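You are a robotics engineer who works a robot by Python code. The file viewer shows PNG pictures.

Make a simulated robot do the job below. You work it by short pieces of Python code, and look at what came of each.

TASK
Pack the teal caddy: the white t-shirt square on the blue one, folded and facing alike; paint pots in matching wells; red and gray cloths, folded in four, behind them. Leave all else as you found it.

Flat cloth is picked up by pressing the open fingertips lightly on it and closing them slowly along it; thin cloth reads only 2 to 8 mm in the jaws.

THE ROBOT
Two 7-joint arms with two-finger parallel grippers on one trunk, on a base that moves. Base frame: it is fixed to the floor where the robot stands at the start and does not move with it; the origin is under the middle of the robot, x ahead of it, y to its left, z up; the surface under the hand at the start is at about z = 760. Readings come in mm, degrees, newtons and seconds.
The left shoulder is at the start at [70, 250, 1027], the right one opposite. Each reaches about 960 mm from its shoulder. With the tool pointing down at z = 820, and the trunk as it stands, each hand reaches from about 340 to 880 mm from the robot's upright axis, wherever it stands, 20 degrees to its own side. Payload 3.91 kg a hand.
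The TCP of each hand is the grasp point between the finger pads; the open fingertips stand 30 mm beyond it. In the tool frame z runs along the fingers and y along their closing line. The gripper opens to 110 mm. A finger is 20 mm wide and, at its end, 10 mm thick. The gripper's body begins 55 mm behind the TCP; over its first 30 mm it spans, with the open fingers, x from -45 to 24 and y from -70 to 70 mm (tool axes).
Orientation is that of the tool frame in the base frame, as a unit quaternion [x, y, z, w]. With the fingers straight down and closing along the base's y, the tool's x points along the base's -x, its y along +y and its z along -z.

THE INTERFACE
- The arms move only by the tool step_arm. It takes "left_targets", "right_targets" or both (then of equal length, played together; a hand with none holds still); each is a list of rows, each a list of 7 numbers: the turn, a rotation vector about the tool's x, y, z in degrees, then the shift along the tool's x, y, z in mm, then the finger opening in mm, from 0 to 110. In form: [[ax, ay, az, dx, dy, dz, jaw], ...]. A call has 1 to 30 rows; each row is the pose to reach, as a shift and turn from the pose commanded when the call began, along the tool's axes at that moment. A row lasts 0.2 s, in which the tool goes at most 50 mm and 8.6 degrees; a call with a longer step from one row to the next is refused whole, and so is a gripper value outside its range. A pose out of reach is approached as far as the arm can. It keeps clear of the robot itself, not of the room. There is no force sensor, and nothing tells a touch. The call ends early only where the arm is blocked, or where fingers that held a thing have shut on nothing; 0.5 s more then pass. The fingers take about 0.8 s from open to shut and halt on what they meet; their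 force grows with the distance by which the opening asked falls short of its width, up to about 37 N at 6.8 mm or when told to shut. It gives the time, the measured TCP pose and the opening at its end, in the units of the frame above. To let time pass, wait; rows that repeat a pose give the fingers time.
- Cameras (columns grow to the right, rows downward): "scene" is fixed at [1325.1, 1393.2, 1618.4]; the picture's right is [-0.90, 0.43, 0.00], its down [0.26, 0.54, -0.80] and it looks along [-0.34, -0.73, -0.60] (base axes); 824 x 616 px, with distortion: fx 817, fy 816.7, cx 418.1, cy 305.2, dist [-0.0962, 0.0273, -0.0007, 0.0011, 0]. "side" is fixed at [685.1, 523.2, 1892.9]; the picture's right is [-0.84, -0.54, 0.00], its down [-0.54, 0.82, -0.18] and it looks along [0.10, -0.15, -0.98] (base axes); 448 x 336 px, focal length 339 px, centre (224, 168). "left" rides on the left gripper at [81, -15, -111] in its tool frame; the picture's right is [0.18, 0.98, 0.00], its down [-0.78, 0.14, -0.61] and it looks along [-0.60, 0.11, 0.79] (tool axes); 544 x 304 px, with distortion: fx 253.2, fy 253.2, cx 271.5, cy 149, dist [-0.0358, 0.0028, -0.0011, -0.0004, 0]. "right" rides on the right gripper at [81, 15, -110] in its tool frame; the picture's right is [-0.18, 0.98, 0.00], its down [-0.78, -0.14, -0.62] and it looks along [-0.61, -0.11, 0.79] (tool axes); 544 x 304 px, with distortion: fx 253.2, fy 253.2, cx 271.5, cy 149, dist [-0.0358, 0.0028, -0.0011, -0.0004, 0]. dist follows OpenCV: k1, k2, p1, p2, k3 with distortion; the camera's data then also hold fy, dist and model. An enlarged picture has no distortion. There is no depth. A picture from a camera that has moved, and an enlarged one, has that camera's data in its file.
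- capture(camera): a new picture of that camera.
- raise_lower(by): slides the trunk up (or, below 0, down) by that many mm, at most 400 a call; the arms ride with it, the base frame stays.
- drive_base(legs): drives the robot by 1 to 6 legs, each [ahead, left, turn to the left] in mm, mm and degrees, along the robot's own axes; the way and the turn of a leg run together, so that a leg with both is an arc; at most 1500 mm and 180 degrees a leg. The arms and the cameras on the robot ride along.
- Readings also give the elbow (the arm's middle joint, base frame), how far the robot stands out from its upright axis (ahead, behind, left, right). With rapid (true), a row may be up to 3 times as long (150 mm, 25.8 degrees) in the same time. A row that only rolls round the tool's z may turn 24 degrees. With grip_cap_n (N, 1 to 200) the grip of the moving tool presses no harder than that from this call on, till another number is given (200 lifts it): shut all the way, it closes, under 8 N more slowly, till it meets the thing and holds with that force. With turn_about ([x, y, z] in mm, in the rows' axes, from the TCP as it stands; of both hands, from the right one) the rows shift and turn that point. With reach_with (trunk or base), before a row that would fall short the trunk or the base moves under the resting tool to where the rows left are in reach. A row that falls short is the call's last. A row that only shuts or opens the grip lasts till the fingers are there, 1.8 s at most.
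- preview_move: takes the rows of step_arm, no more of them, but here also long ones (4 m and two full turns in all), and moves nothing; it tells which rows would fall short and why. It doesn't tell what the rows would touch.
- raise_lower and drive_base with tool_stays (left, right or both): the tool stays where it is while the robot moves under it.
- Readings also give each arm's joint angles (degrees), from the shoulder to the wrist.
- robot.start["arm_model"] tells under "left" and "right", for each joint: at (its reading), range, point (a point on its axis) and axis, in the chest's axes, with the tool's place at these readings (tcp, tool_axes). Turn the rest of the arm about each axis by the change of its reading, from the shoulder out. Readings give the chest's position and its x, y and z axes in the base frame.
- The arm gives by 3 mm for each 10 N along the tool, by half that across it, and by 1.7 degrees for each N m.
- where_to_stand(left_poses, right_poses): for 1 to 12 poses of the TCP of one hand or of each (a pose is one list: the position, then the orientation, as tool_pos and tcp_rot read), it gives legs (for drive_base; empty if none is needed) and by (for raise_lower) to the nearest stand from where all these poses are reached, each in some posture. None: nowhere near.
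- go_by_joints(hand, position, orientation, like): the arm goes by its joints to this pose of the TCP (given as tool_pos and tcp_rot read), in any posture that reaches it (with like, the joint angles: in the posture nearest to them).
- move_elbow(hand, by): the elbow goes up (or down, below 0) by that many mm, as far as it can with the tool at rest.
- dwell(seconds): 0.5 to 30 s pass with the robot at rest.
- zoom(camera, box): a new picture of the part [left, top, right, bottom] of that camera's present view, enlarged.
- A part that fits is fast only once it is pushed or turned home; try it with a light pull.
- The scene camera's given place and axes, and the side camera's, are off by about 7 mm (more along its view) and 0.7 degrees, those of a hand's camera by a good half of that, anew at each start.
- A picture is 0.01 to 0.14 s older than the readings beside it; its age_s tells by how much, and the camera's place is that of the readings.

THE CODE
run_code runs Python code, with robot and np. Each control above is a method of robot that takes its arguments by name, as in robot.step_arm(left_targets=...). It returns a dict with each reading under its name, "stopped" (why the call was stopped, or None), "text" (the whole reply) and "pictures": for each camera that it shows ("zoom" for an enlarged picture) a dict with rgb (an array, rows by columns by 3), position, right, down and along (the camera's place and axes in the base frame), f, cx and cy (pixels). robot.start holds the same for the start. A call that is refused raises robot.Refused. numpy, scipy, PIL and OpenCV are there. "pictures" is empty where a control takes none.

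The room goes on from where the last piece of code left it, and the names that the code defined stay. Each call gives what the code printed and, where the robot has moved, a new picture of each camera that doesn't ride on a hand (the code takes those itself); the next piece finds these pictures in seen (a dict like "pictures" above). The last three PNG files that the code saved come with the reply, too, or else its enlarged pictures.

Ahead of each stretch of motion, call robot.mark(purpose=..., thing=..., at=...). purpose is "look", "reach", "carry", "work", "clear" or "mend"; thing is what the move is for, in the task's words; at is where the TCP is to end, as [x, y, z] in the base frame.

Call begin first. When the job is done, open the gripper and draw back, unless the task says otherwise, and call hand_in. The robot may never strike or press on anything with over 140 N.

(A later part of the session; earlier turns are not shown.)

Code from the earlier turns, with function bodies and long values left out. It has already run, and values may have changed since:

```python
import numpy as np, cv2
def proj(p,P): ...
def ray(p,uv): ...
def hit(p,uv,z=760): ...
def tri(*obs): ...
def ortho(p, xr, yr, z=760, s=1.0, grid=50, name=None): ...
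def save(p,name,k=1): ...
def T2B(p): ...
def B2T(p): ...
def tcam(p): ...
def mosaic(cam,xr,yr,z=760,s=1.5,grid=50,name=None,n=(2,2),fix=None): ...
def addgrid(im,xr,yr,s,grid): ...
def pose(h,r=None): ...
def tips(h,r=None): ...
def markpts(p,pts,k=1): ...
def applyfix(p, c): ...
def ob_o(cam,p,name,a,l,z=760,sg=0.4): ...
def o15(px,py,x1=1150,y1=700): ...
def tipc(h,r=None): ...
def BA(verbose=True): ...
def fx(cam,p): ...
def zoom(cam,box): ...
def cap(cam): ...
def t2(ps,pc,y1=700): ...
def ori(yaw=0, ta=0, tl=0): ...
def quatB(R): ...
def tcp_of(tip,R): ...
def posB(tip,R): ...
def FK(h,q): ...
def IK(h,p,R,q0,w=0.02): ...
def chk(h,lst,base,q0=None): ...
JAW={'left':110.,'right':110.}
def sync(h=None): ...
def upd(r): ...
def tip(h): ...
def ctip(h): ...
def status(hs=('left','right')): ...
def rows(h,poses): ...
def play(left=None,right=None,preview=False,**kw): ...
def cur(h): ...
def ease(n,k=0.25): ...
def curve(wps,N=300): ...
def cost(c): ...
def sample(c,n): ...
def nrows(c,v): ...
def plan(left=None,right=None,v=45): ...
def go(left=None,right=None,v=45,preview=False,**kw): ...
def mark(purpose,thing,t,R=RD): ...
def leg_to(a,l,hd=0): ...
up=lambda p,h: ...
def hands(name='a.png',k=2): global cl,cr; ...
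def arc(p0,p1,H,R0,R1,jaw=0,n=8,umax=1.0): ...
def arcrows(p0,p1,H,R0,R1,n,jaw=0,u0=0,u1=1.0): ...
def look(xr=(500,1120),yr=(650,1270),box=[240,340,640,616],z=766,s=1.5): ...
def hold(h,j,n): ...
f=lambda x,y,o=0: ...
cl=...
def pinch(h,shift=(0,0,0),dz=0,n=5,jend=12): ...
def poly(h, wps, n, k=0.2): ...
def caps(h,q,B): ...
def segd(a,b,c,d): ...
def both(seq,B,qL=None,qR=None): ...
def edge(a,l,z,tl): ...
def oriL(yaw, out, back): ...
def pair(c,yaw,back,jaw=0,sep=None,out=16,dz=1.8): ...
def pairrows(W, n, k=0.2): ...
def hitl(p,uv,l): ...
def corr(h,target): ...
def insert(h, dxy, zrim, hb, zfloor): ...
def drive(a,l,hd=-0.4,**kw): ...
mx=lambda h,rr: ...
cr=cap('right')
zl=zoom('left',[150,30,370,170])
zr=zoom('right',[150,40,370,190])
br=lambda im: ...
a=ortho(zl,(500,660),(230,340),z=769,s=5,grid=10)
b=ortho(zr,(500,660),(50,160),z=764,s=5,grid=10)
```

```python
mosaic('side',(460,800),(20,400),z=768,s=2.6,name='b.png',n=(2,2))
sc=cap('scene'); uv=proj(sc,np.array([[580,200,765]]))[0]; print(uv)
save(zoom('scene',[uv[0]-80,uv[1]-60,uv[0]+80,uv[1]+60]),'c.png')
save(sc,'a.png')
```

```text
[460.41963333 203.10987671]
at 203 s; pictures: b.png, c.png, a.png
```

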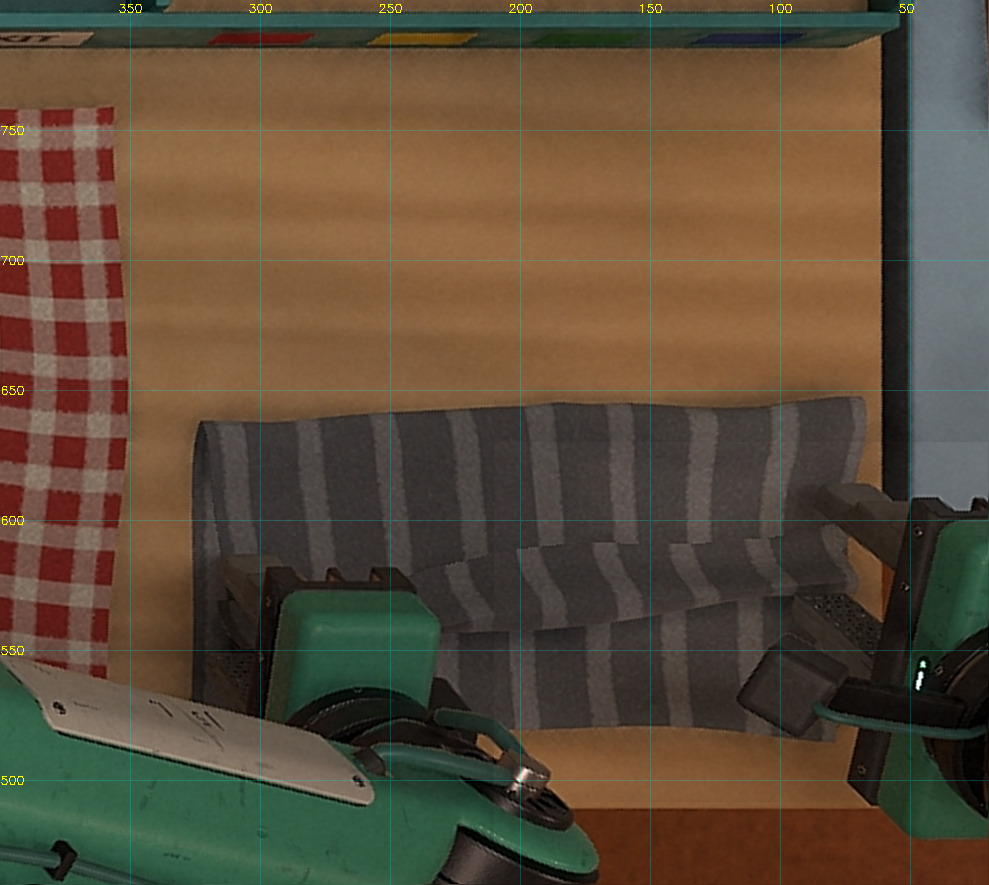

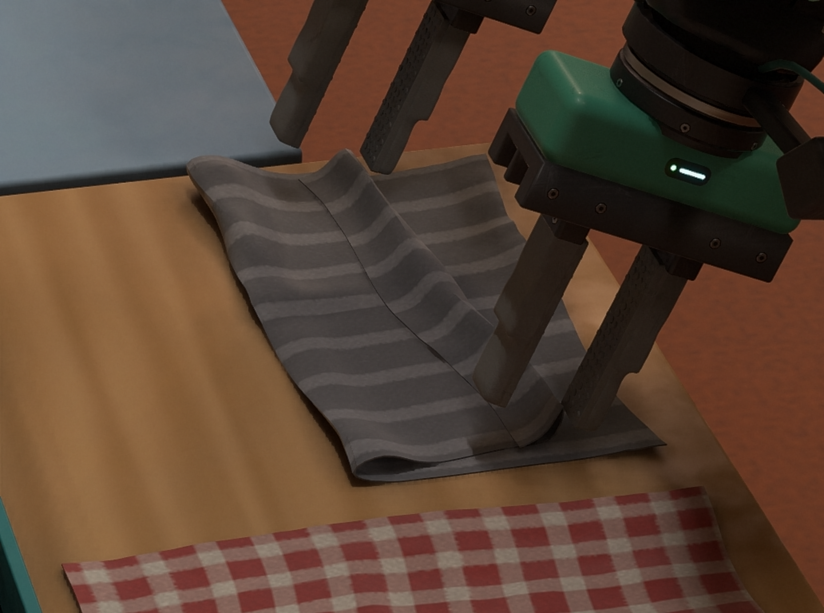

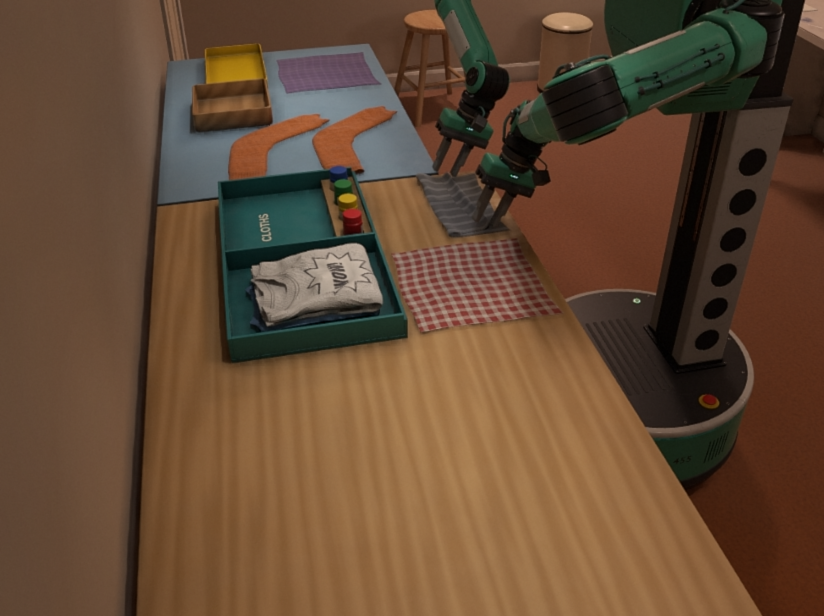

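```python
Rs_=ori(-90,0.8)
tL=np.array([597.5,299,783.]); tR=np.array([613.5,96,778.])
mark('mend','gray cloth',tR,Rs_)
oL=ctip('left')-tip('left'); oR=ctip('right')-tip('right'); print(oL,oR)
P=plan(left=[(np.array([577,310,792.]),ori(-90,-15),40),(tL+oL,Rs_,53)],right=[(np.array([596,91,789.]),ori(-90,-15),36),(tR+oR,Rs_,37)],v=35)
both([((P['left'][i][0],P['left'][i][1]),(P['right'][i][0],P['right'][i][1])) for i in (0,len(P['left'])//2,-1)],np.array([85,210,1176,-0.9]))
r=play(**P); print(r['stopped']); status(); hands()
save(zoom('scene',[380,143,540,263]),'c.png')
```

```text
[1.09218066 1.64587591 0.63869757] [ 2.71289241  1.63485796 -0.75803844]
[569. 312. 787.] [  83.   33. -115.  122.   46.  -73.   12.] 0.0 [  81.   34. -111.  119. -133.   72.    6.] 0.0 clear 65 (4, 5)
[588. 306. 791.] [  81.   33. -106.  112.   68.  -73.   -5.] 0.0 [  80.   33. -104.  108. -111.   73.  -11.] 0.0 clear 60 (4, 5)
[599. 301. 784.] [  79.   31. -102.  104.   77.  -75.  -13.] 0.0 [  78.   31. -102.  100. -103.   75.  -18.] 0.0 clear 52 (4, 5)
None
left tip [597.  298.6 783.1] cmd [598.6 300.6 783.6] rot err [ 0.1  0.  -0.2] jaw 53.7 q [  92.   27. -119.  106.   84.  -63.   -9.] elb [ 529.  620. 1177.]
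right tip [613.5  96.3 778.4] cmd [616.2  97.6 777.2] rot err [ 0.3 -0.2  0.1] jaw 36.7 q [  84.   31. -110.  104. -100.   69.  -15.] elb [ 503. -233. 1135.]
base [ 85.2 209.9] -0.9 chest z 1176.1 t 204.7
at 205 s; pictures: scene, side, a.png, c.png
```

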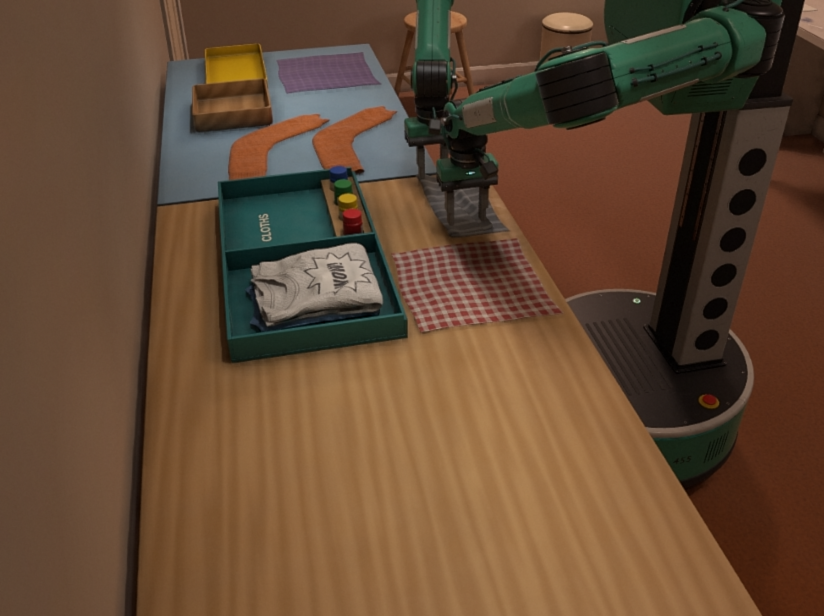

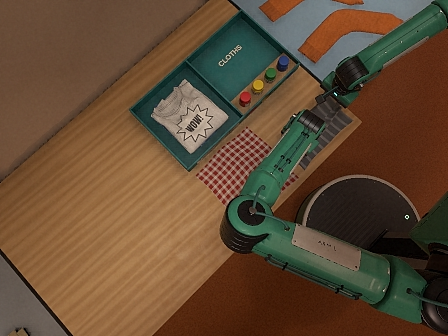

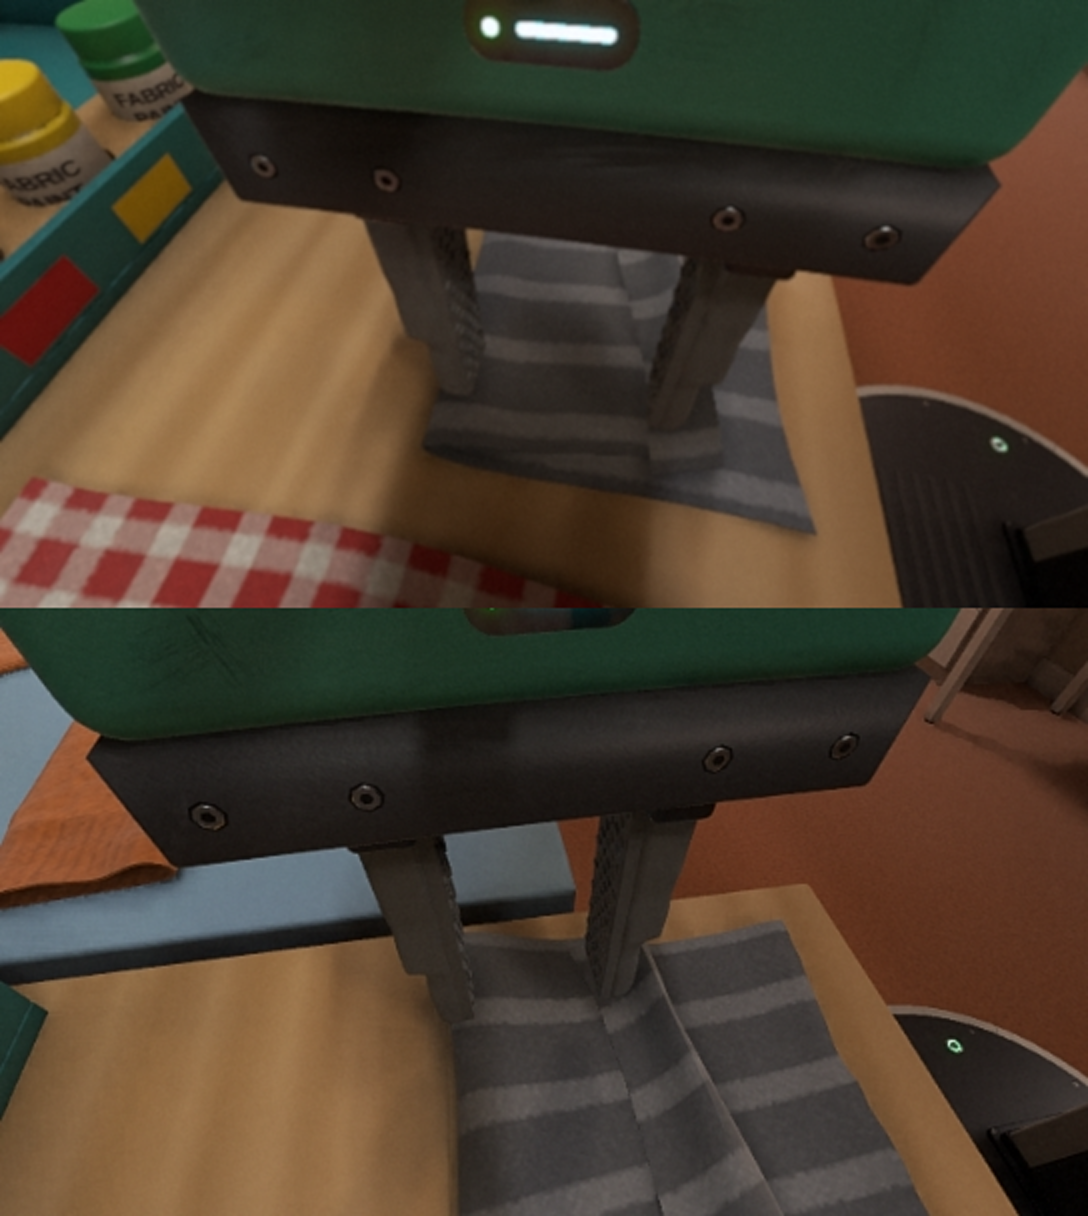

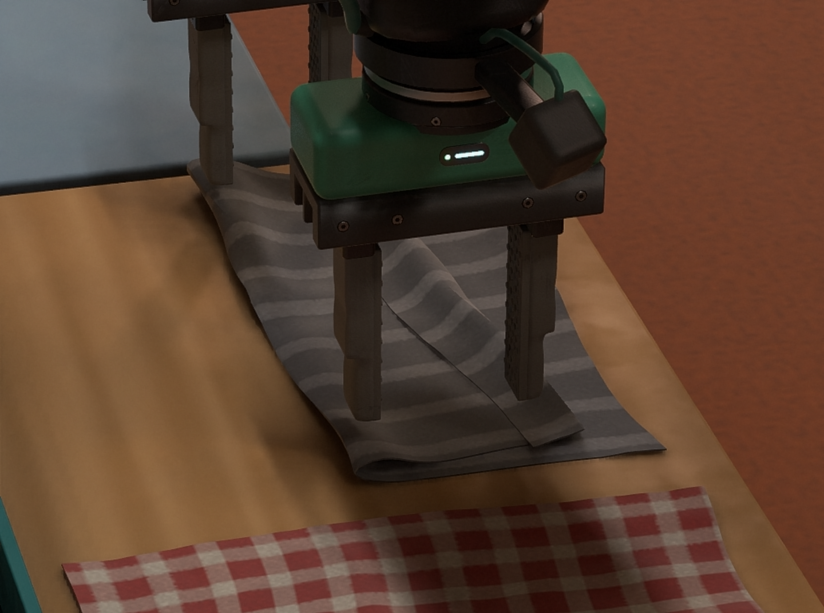

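```python
A=ortho(cl,(490,680),(230,350),z=768,s=4,grid=20); Bm=ortho(cr,(490,680),(50,190),z=765,s=4,grid=20)
save(br(np.hstack([A,Bm])),'a.png')
```

```text
at 205 s; pictures: a.png
```

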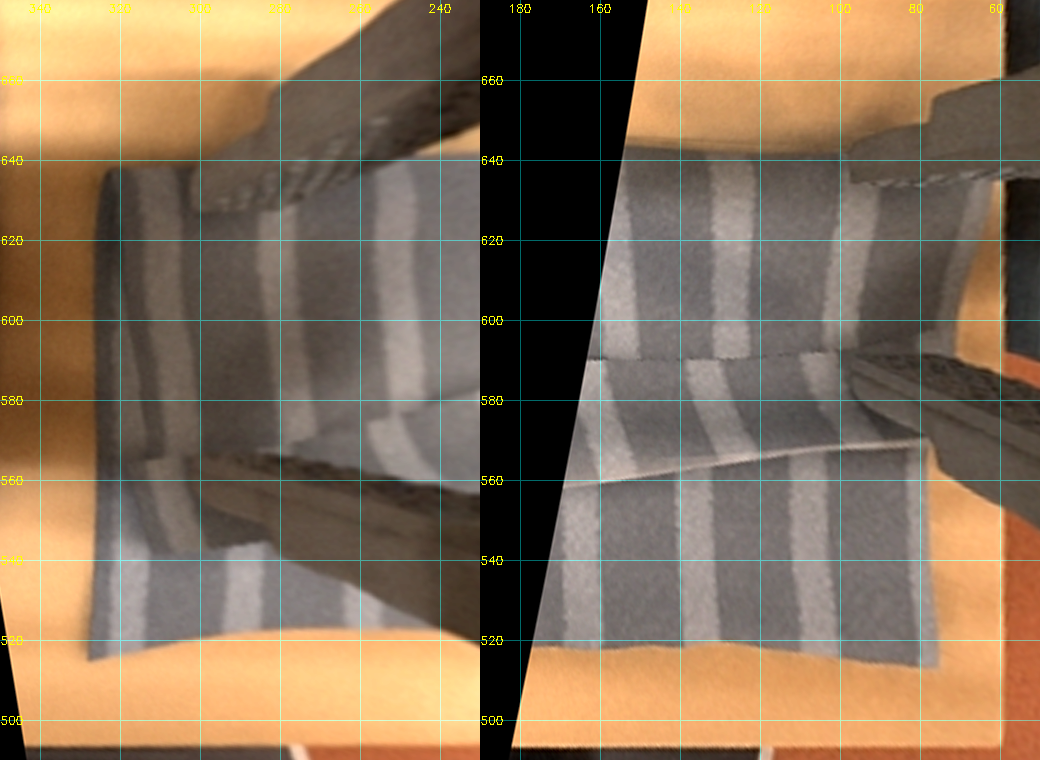

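```python
oL=ctip('left')-tip('left'); oR=ctip('right')-tip('right')
tL=np.array([594,299,763.5]); tR=np.array([612.5,96,759.])
r=go(left=[(tL+oL,Rs_,53)],right=[(tR+oR,Rs_,37)],v=10); print(r['stopped']); status()
print('press',(tip('left')-tL).round(1),(tip('right')-tR).round(1))
def spread(h,d,n):
    t,R,j=cur(h); return [(t+np.array([-d/2*i/n,0,0]),R,j+d*i/n) for i in range(1,n+1)]
hands()
```

```text
None
left tip [594.1 299.4 764.9] cmd [595.6 301.1 764. ] rot err [ 0.  -0.4 -0.3] jaw 52.5 q [  90.   27. -120.  106.   81.  -62.   -8.] elb [ 529.  618. 1166.]
right tip [612.7  96.2 760.1] cmd [615.2  97.3 757.8] rot err [ 0.3 -0.3  0.2] jaw 36.7 q [  84.   30. -112.  102. -101.   67.  -15.] elb [ 505. -229. 1128.]
base [ 85.2 209.9] -0.9 chest z 1175.8 t 205.9
press [0.1 0.4 1.4] [0.2 0.2 1.1]
at 206 s; pictures: scene, side, a.png
```

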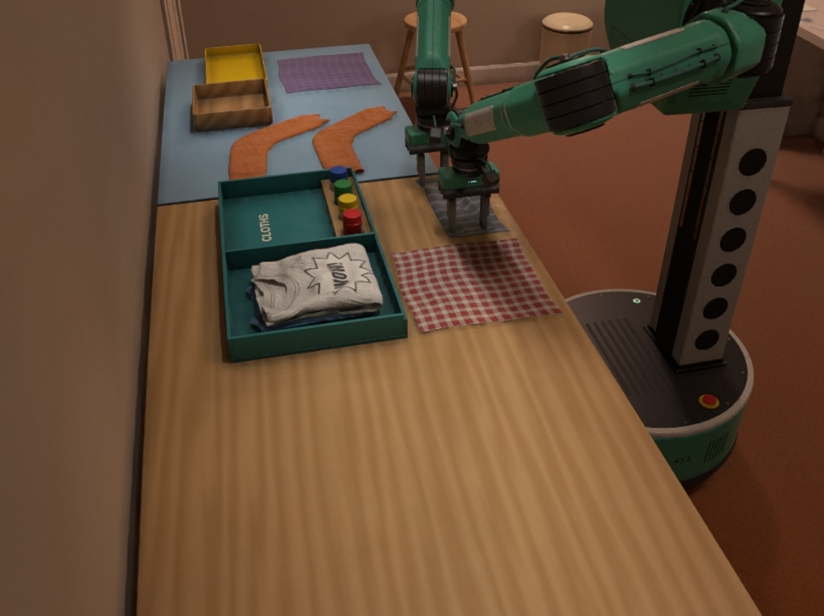

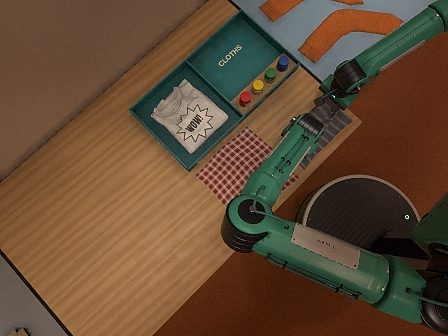

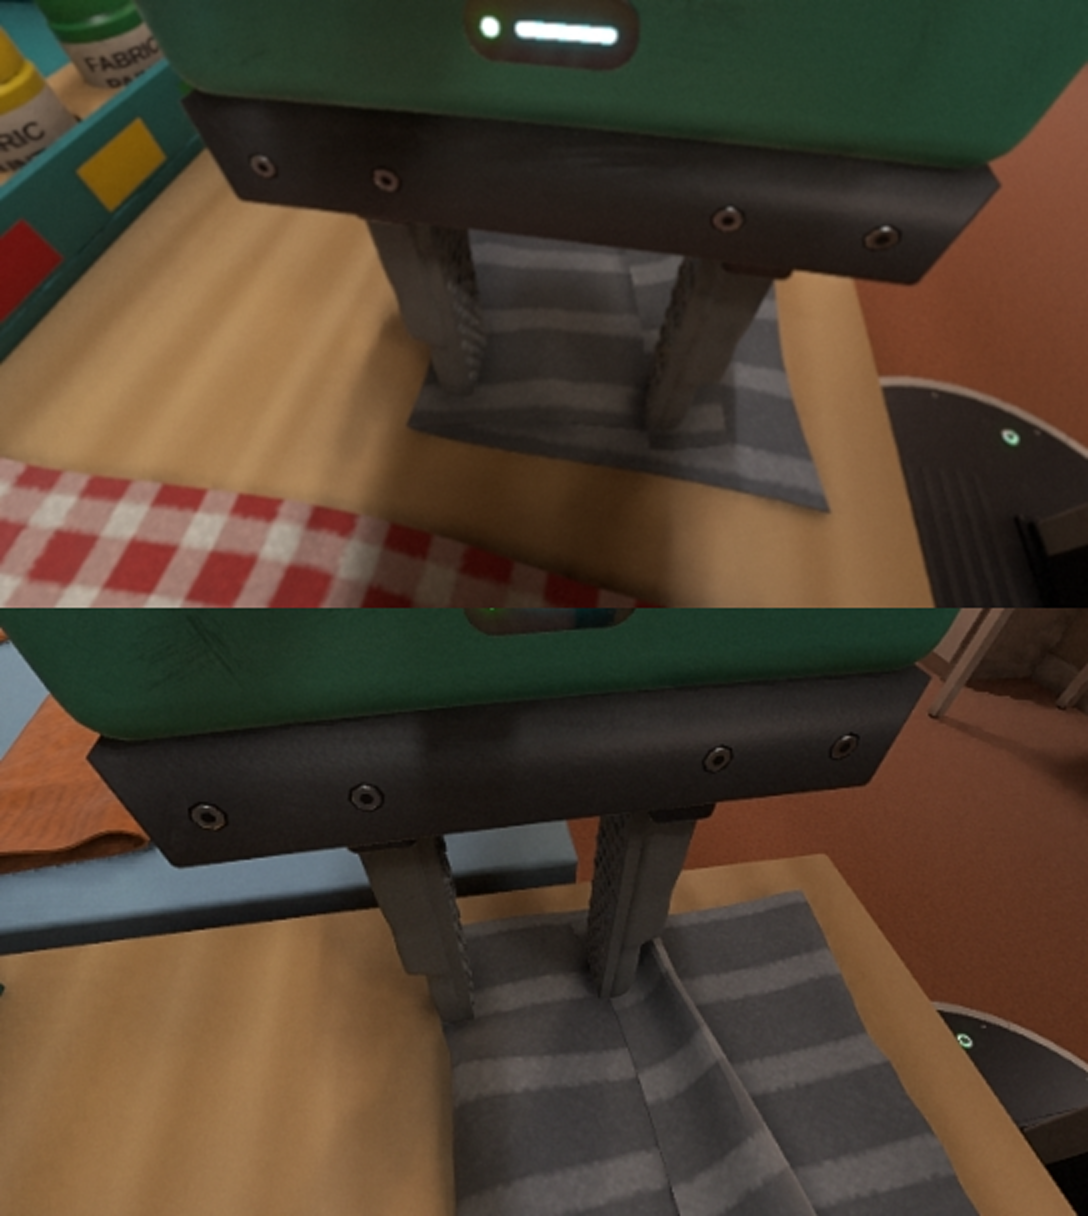

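```python
def spread(h,d,n,dz=0):
    t,R,j=cur(h); return [(t+np.array([-d/2*i/n,0,dz]),R,j+d*i/n) for i in range(1,n+1)]
r=play(left=spread('left',27,6,-1.5),right=spread('right',27,6,-1.5)); print(r['stopped']); status(); hands()
save(br(zoom('scene',[400,160,520,250])['rgb']),'c.png')
```

```text
None
left tip [581.7 299.2 764.7] cmd [582.1 301.1 762.5] rot err [-0.  -0.6 -0.2] jaw 78.0 q [  90.   27. -120.  108.   80.  -62.   -6.] elb [ 528.  621. 1165.]
right tip [600.   96.4 760. ] cmd [601.7  97.3 756.3] rot err [ 0.2 -0.4  0.2] jaw 63.6 q [  83.   30. -112.  105. -102.   67.  -13.] elb [ 504. -231. 1128.]
base [ 85.2 209.9] -0.9 chest z 1175.8 t 208.3
at 208 s; pictures: scene, side, a.png, c.png
```

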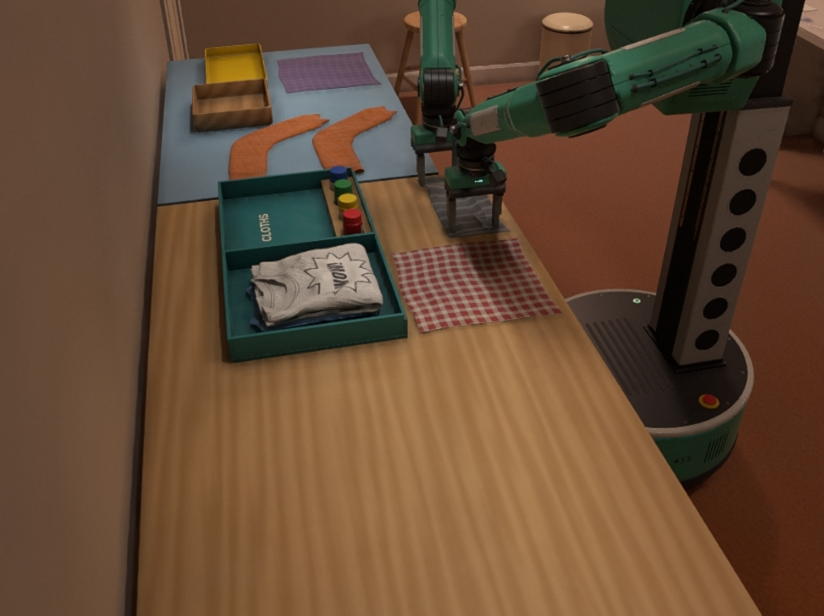

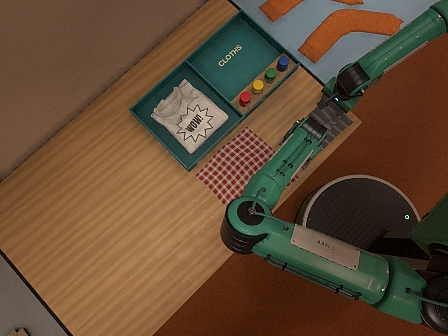

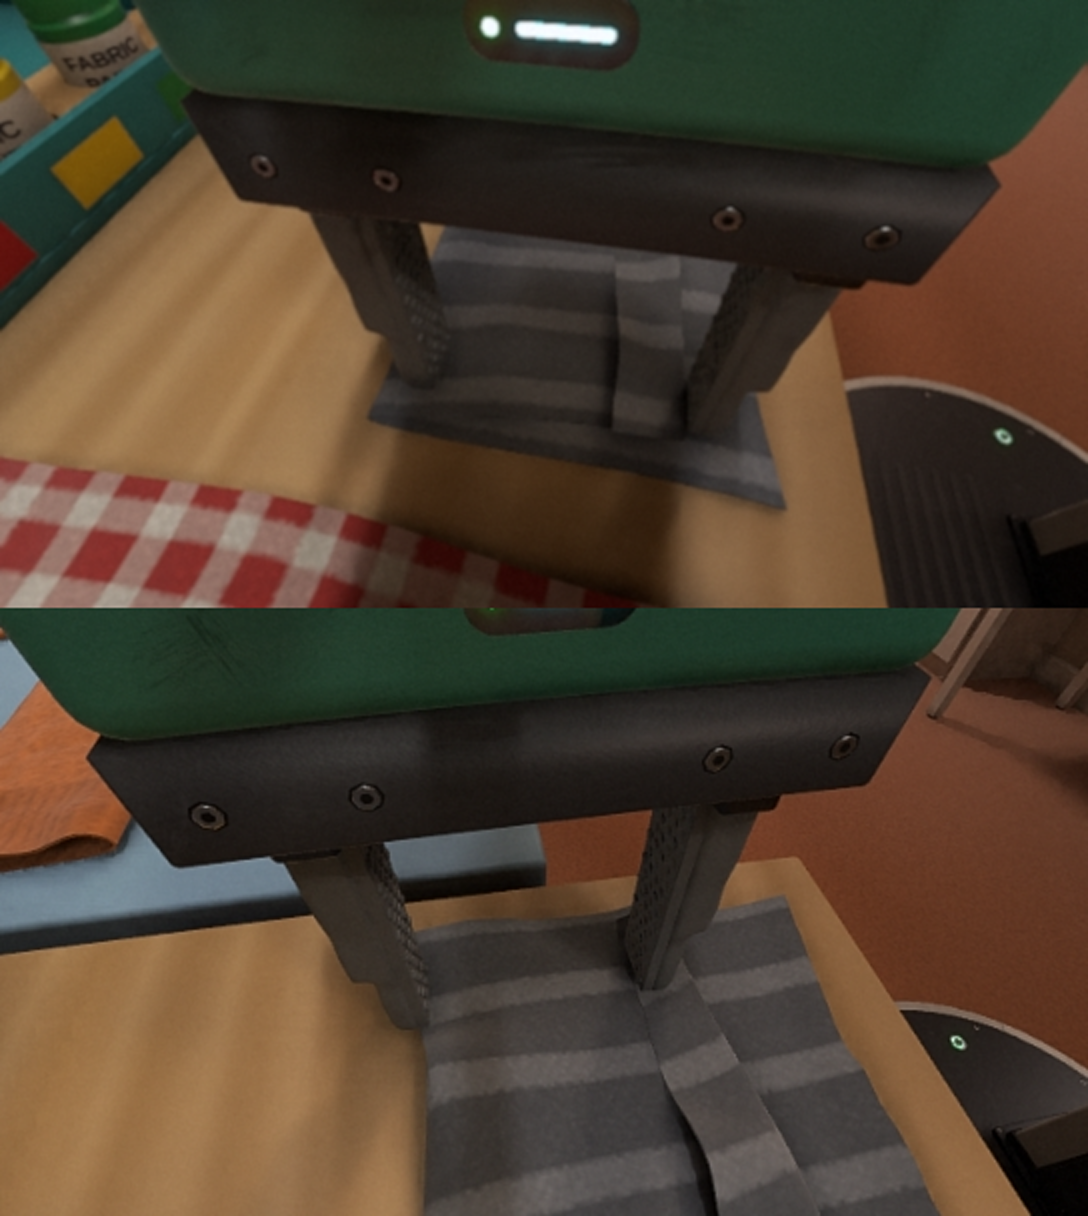

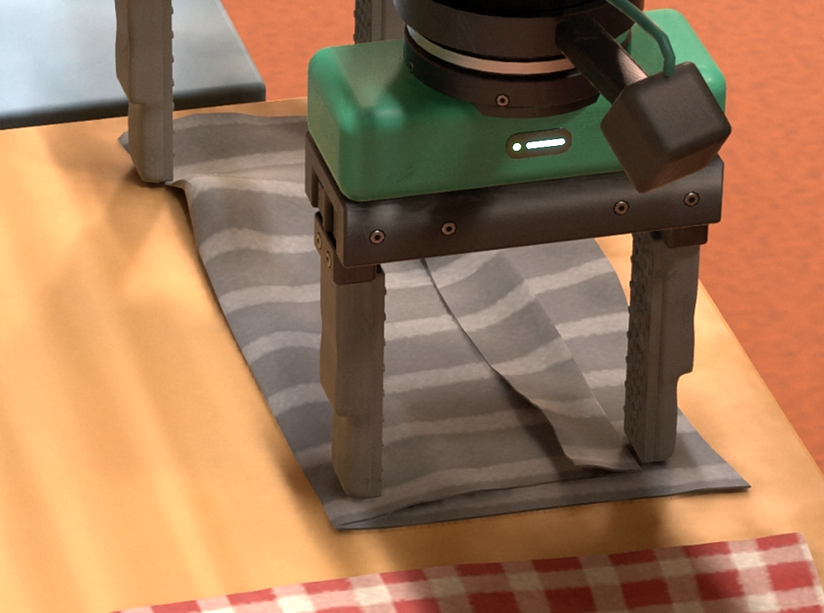

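```python
A=ortho(cl,(490,680),(230,350),z=766,s=4,grid=20); Bm=ortho(cr,(490,680),(50,190),z=763,s=4,grid=20)
save(br(np.hstack([A,Bm])),'a.png')
zl=zoom('left',[150,40,390,174]); zr=zoom('right',[100,0,400,168])
save(br(np.vstack([zl['rgb'][::-1,::-1],zr['rgb'][::-1,::-1]])),'b.png',2)
```

```text
at 208 s; pictures: a.png, b.png
```

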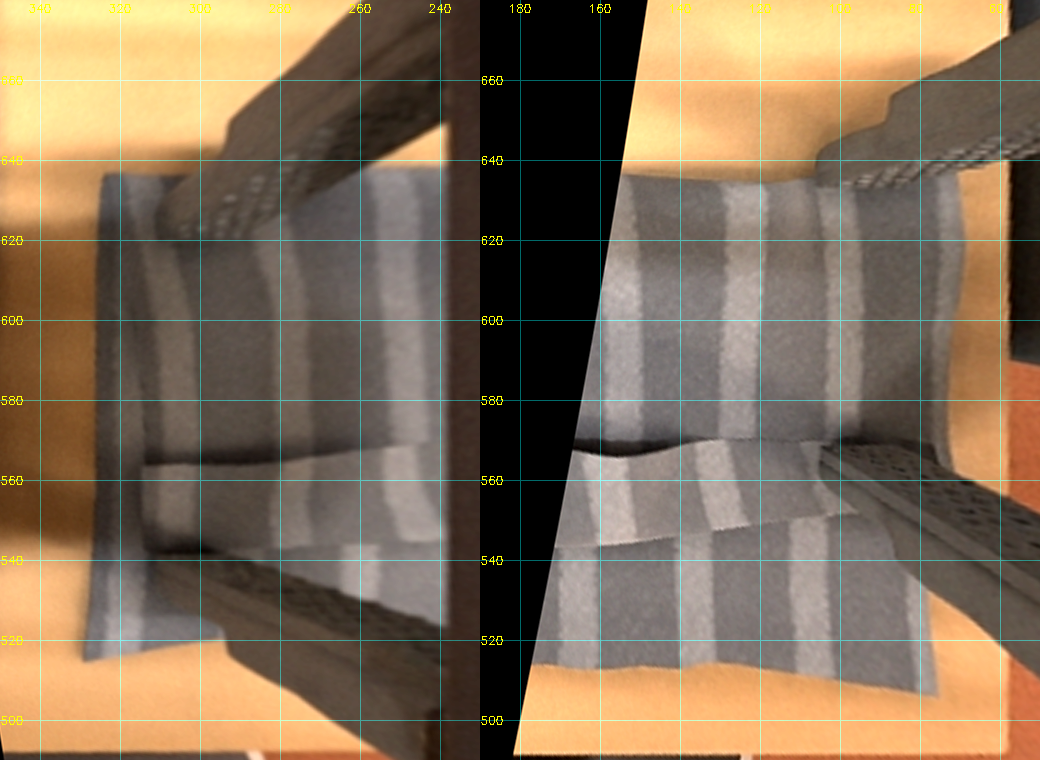

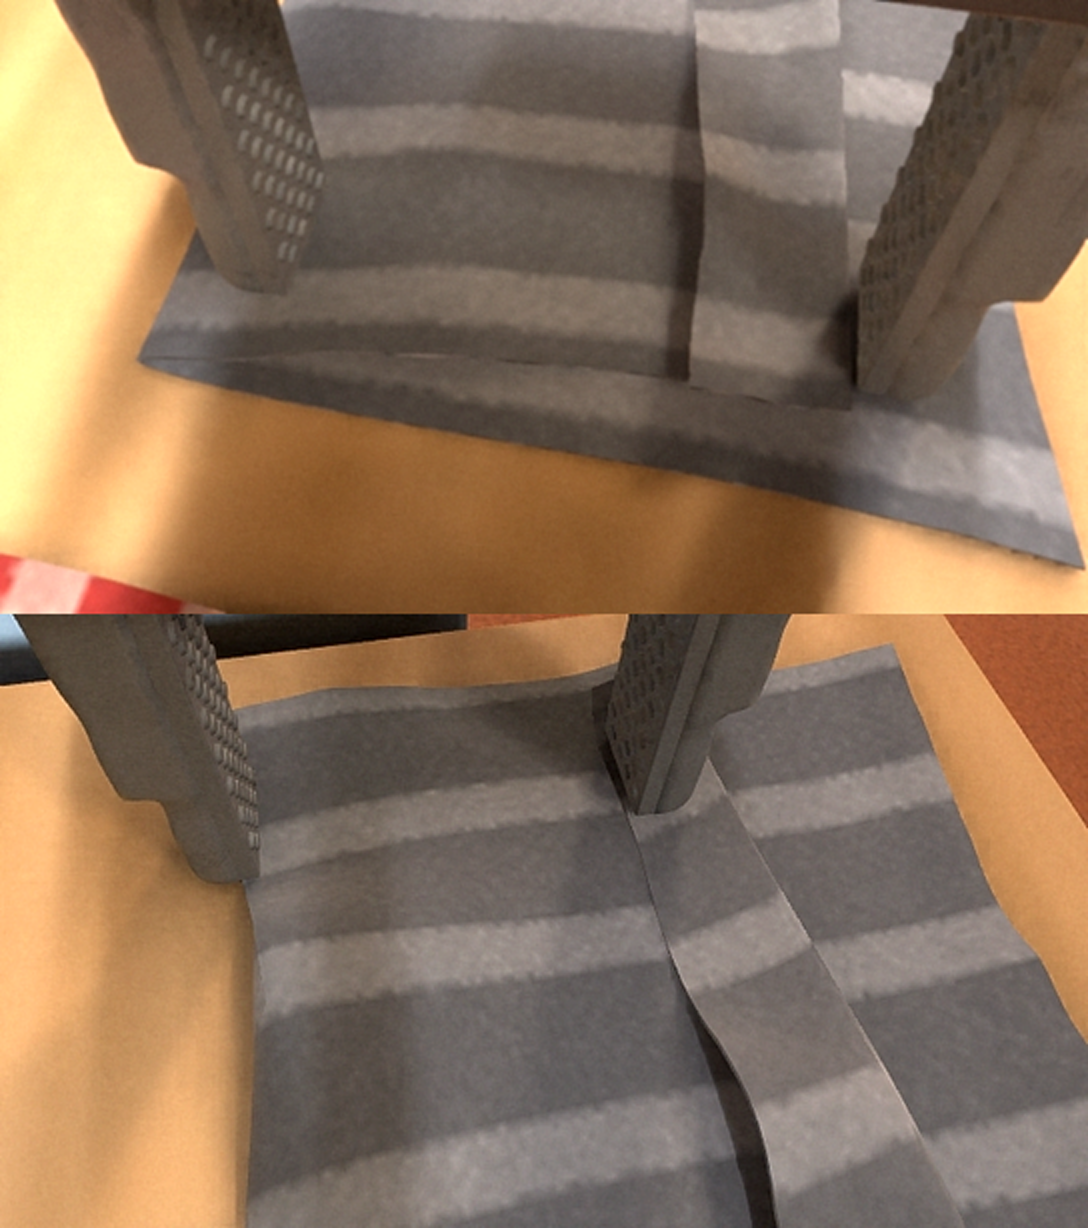

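```python
zs=zoom('scene',[440,185,520,245]); save(br(zs['rgb']),'c.png')
save(br(zl['rgb']),'b.png',2); save(br(zr['rgb']),'a.png',2)
```

```text
at 208 s; pictures: c.png, b.png, a.png
```

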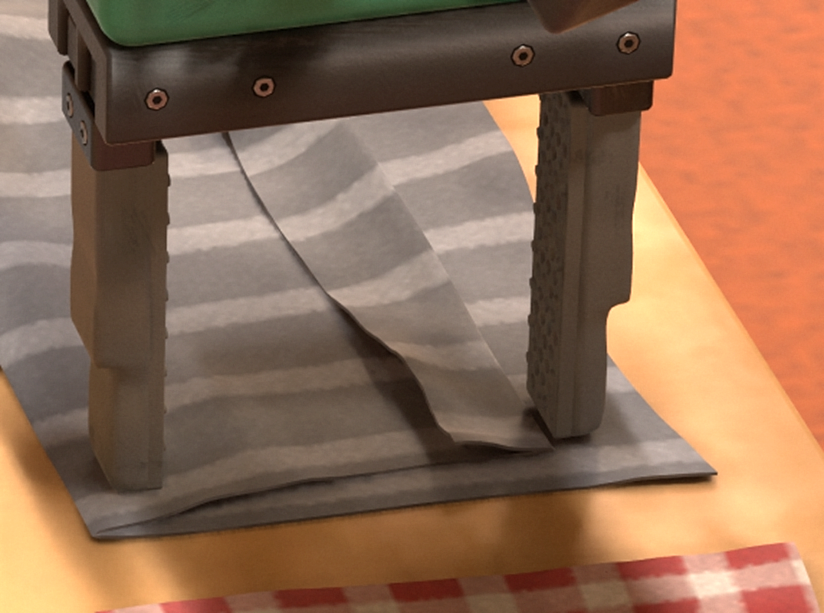

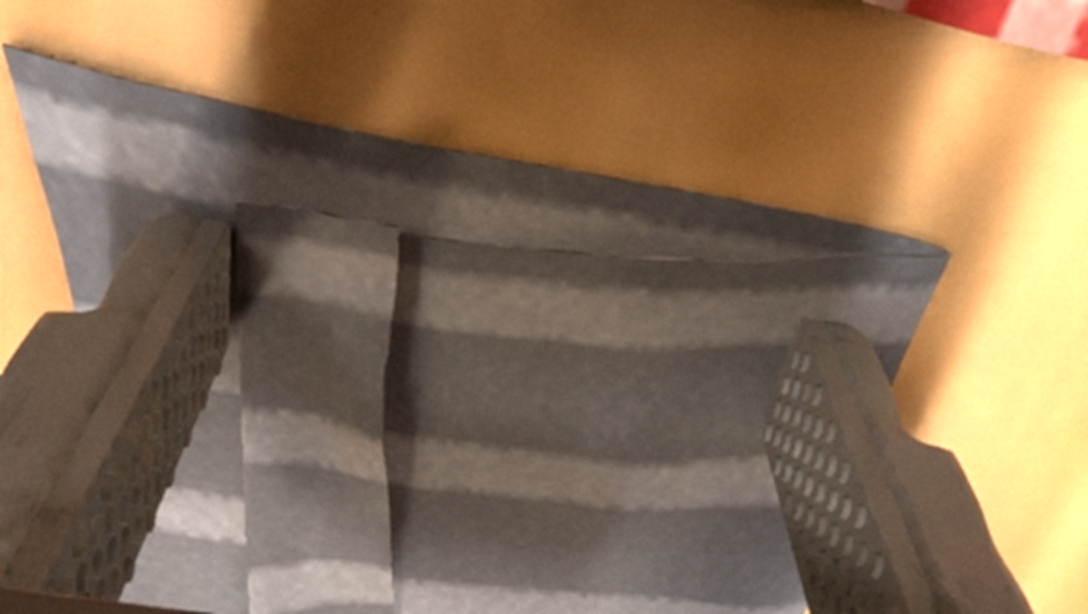

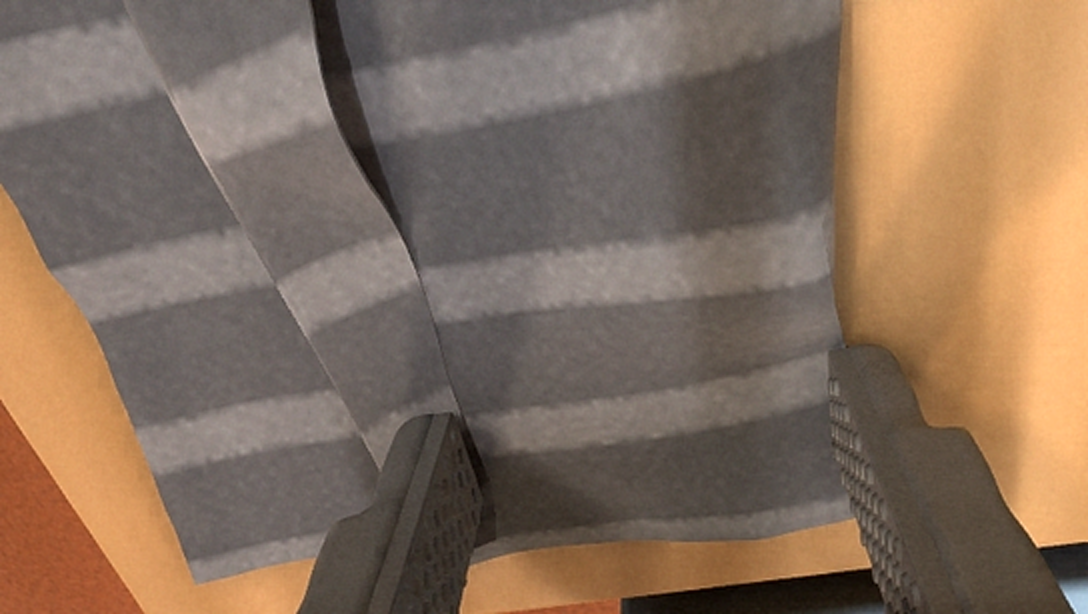

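```python
for nm,u1,u2 in [('base corner',(4,45),(717,474)),('fold corner',(949,253),(95,537)),('crease corner',(237,203),(553,449)),('flap corner',(399,231),(453,441)),('edge s2',(385,437),(393,352)),('finger in',(232,222),(556,438)),('finger out',(803,318),(163,488))]:
    print(nm,tri((zl,np.array(u1)/2),(zs,u2)))
```

```text
base corner (array([513.4, 328. , 762.9]), [array([-1.3, -0.2]), array([-1.4,  0.5])])
fold corner (array([637.5, 323.3, 763.8]), [array([-1.1, -1.5]), array([-2. , -1.7])])
crease corner (array([541.9, 312.8, 763.7]), [array([-0.6, -0.3]), array([-0.9,  0. ])])
flap corner (array([563.8, 316. , 770.5]), [array([-1.1, -0.7]), array([-1.6, -0.3])])
edge s2 (array([565.7, 284.1, 772.1]), [array([1.5, 1.2]), array([2.6, 1. ])])
finger in (array([541.1, 310.6, 764.8]), [array([-2.1, -0.9]), array([-3.,  0.])])
finger out (array([620.6, 310.7, 764.9]), [array([-1.1, -1.5]), array([-2.2, -1.7])])
at 208 s; pictures: none, as the robot has not moved
```

```python
TA=5.; Rt=ori(-90,TA)
def face(a,l,z,j,o): return (np.array([a-j/2*np.cos(np.radians(TA)),l,z+j/2*np.sin(np.radians(TA))])+o,Rt,j)
jL,jR=JAW['left'],JAW['right']; print(jL,jR)
mark('mend','gray cloth',face(580,120,762,jR,0)[0],Rt)
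L=[(up(ctip('left'),12),ori(-90,2),jL),face(598,297,777,jL,oL),face(574,295,767,jL,oL)]
Rr=[(up(ctip('right'),14),ori(-90,2),jR),face(604,111,774,jR,oR),face(580,119,762.3,jR,oR)]
r=go(left=L,right=Rr,v=22); print(r['stopped']); status(); hands()
zl=zoom('left',[150,40,390,174]); zr=zoom('right',[100,0,400,168])
A=ortho(cl,(490,680),(230,350),z=768,s=4,grid=20); Bm=ortho(cr,(490,680),(50,190),z=764,s=4,grid=20)
save(br(np.hstack([A,Bm])),'b.png')
save(br(zoom('scene',[410,165,530,255])['rgb']),'c.png')
```

```text
80.0 64.0
None
left tip [534.3 295.7 771.1] cmd [535.8 297.1 771. ] rot err [-0.  -0.3  0. ] jaw 80.9 q [  90.   27. -120.  113.   82.  -63.   -2.] elb [ 528.  623. 1165.]
right tip [548.5 118.9 764.5] cmd [550.8 120.3 763.9] rot err [-0.1 -0.2  0.2] jaw 63.8 q [  82.   29. -111.  109. -101.   70.   -8.] elb [ 508. -221. 1123.]
base [ 85.2 209.9] -0.9 chest z 1177.7 t 210.4
at 210 s; pictures: scene, side, a.png, b.png, c.png
```

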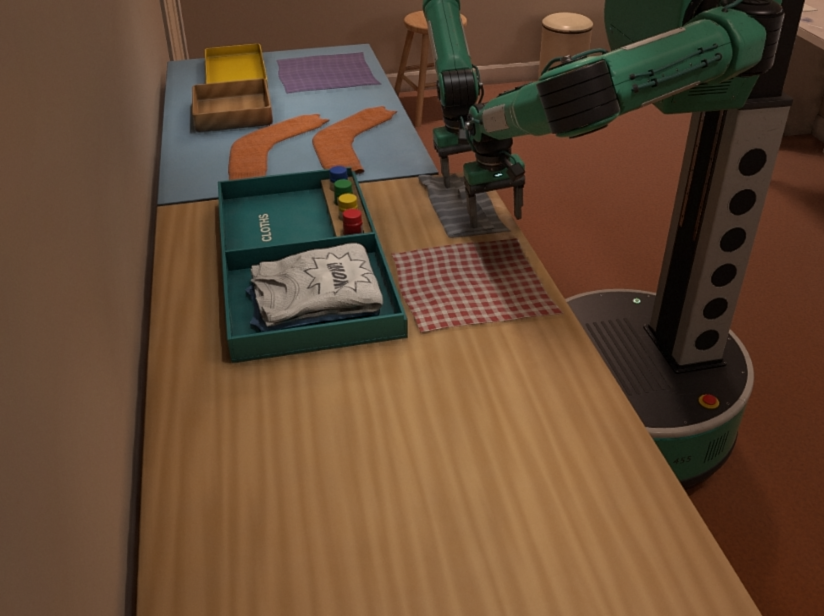

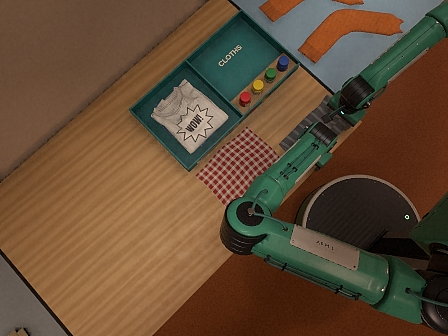

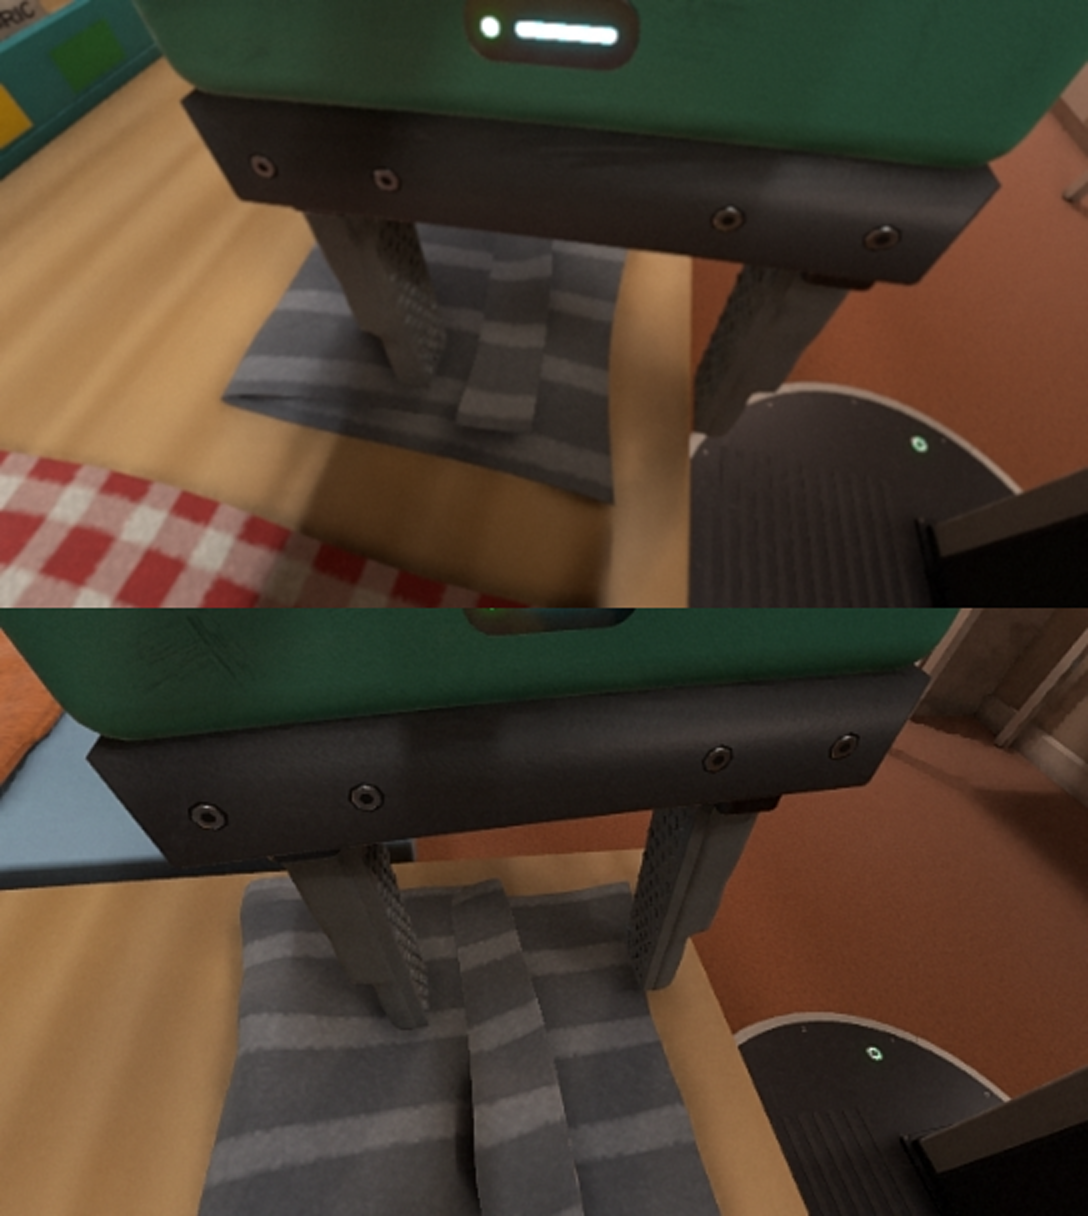

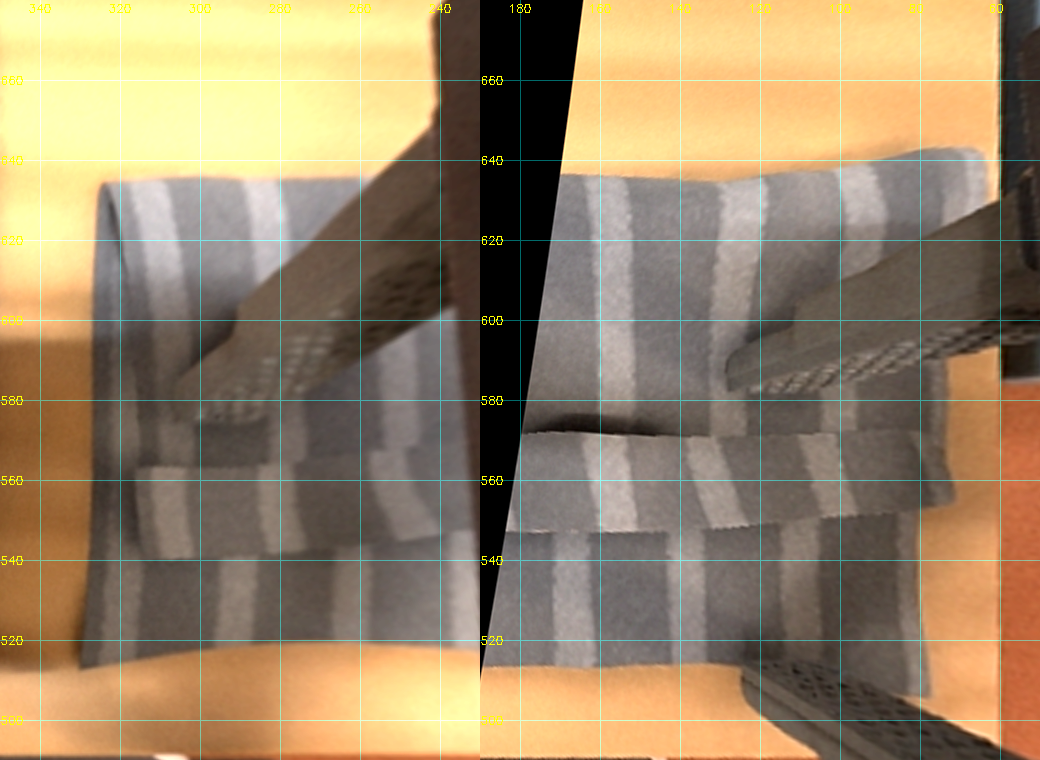

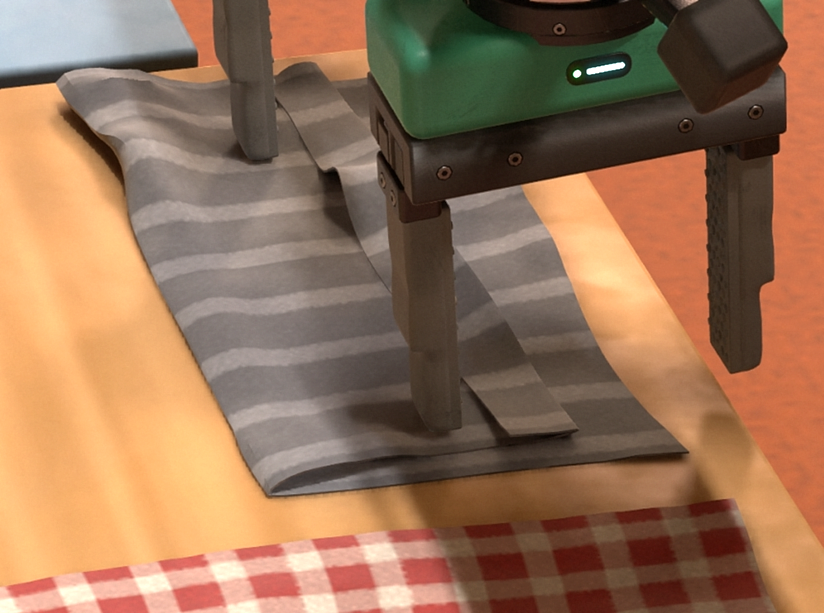

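```python
zs=zoom('scene',[450,200,514,248]); save(br(zs['rgb']),'c.png')
zs2=zoom('scene',[420,168,484,216]); save(br(zs2['rgb']),'a.png')
save(br(np.vstack([zl['rgb'],zr['rgb']])),'b.png',2)
```

```text
at 210 s; pictures: c.png, a.png, b.png
```

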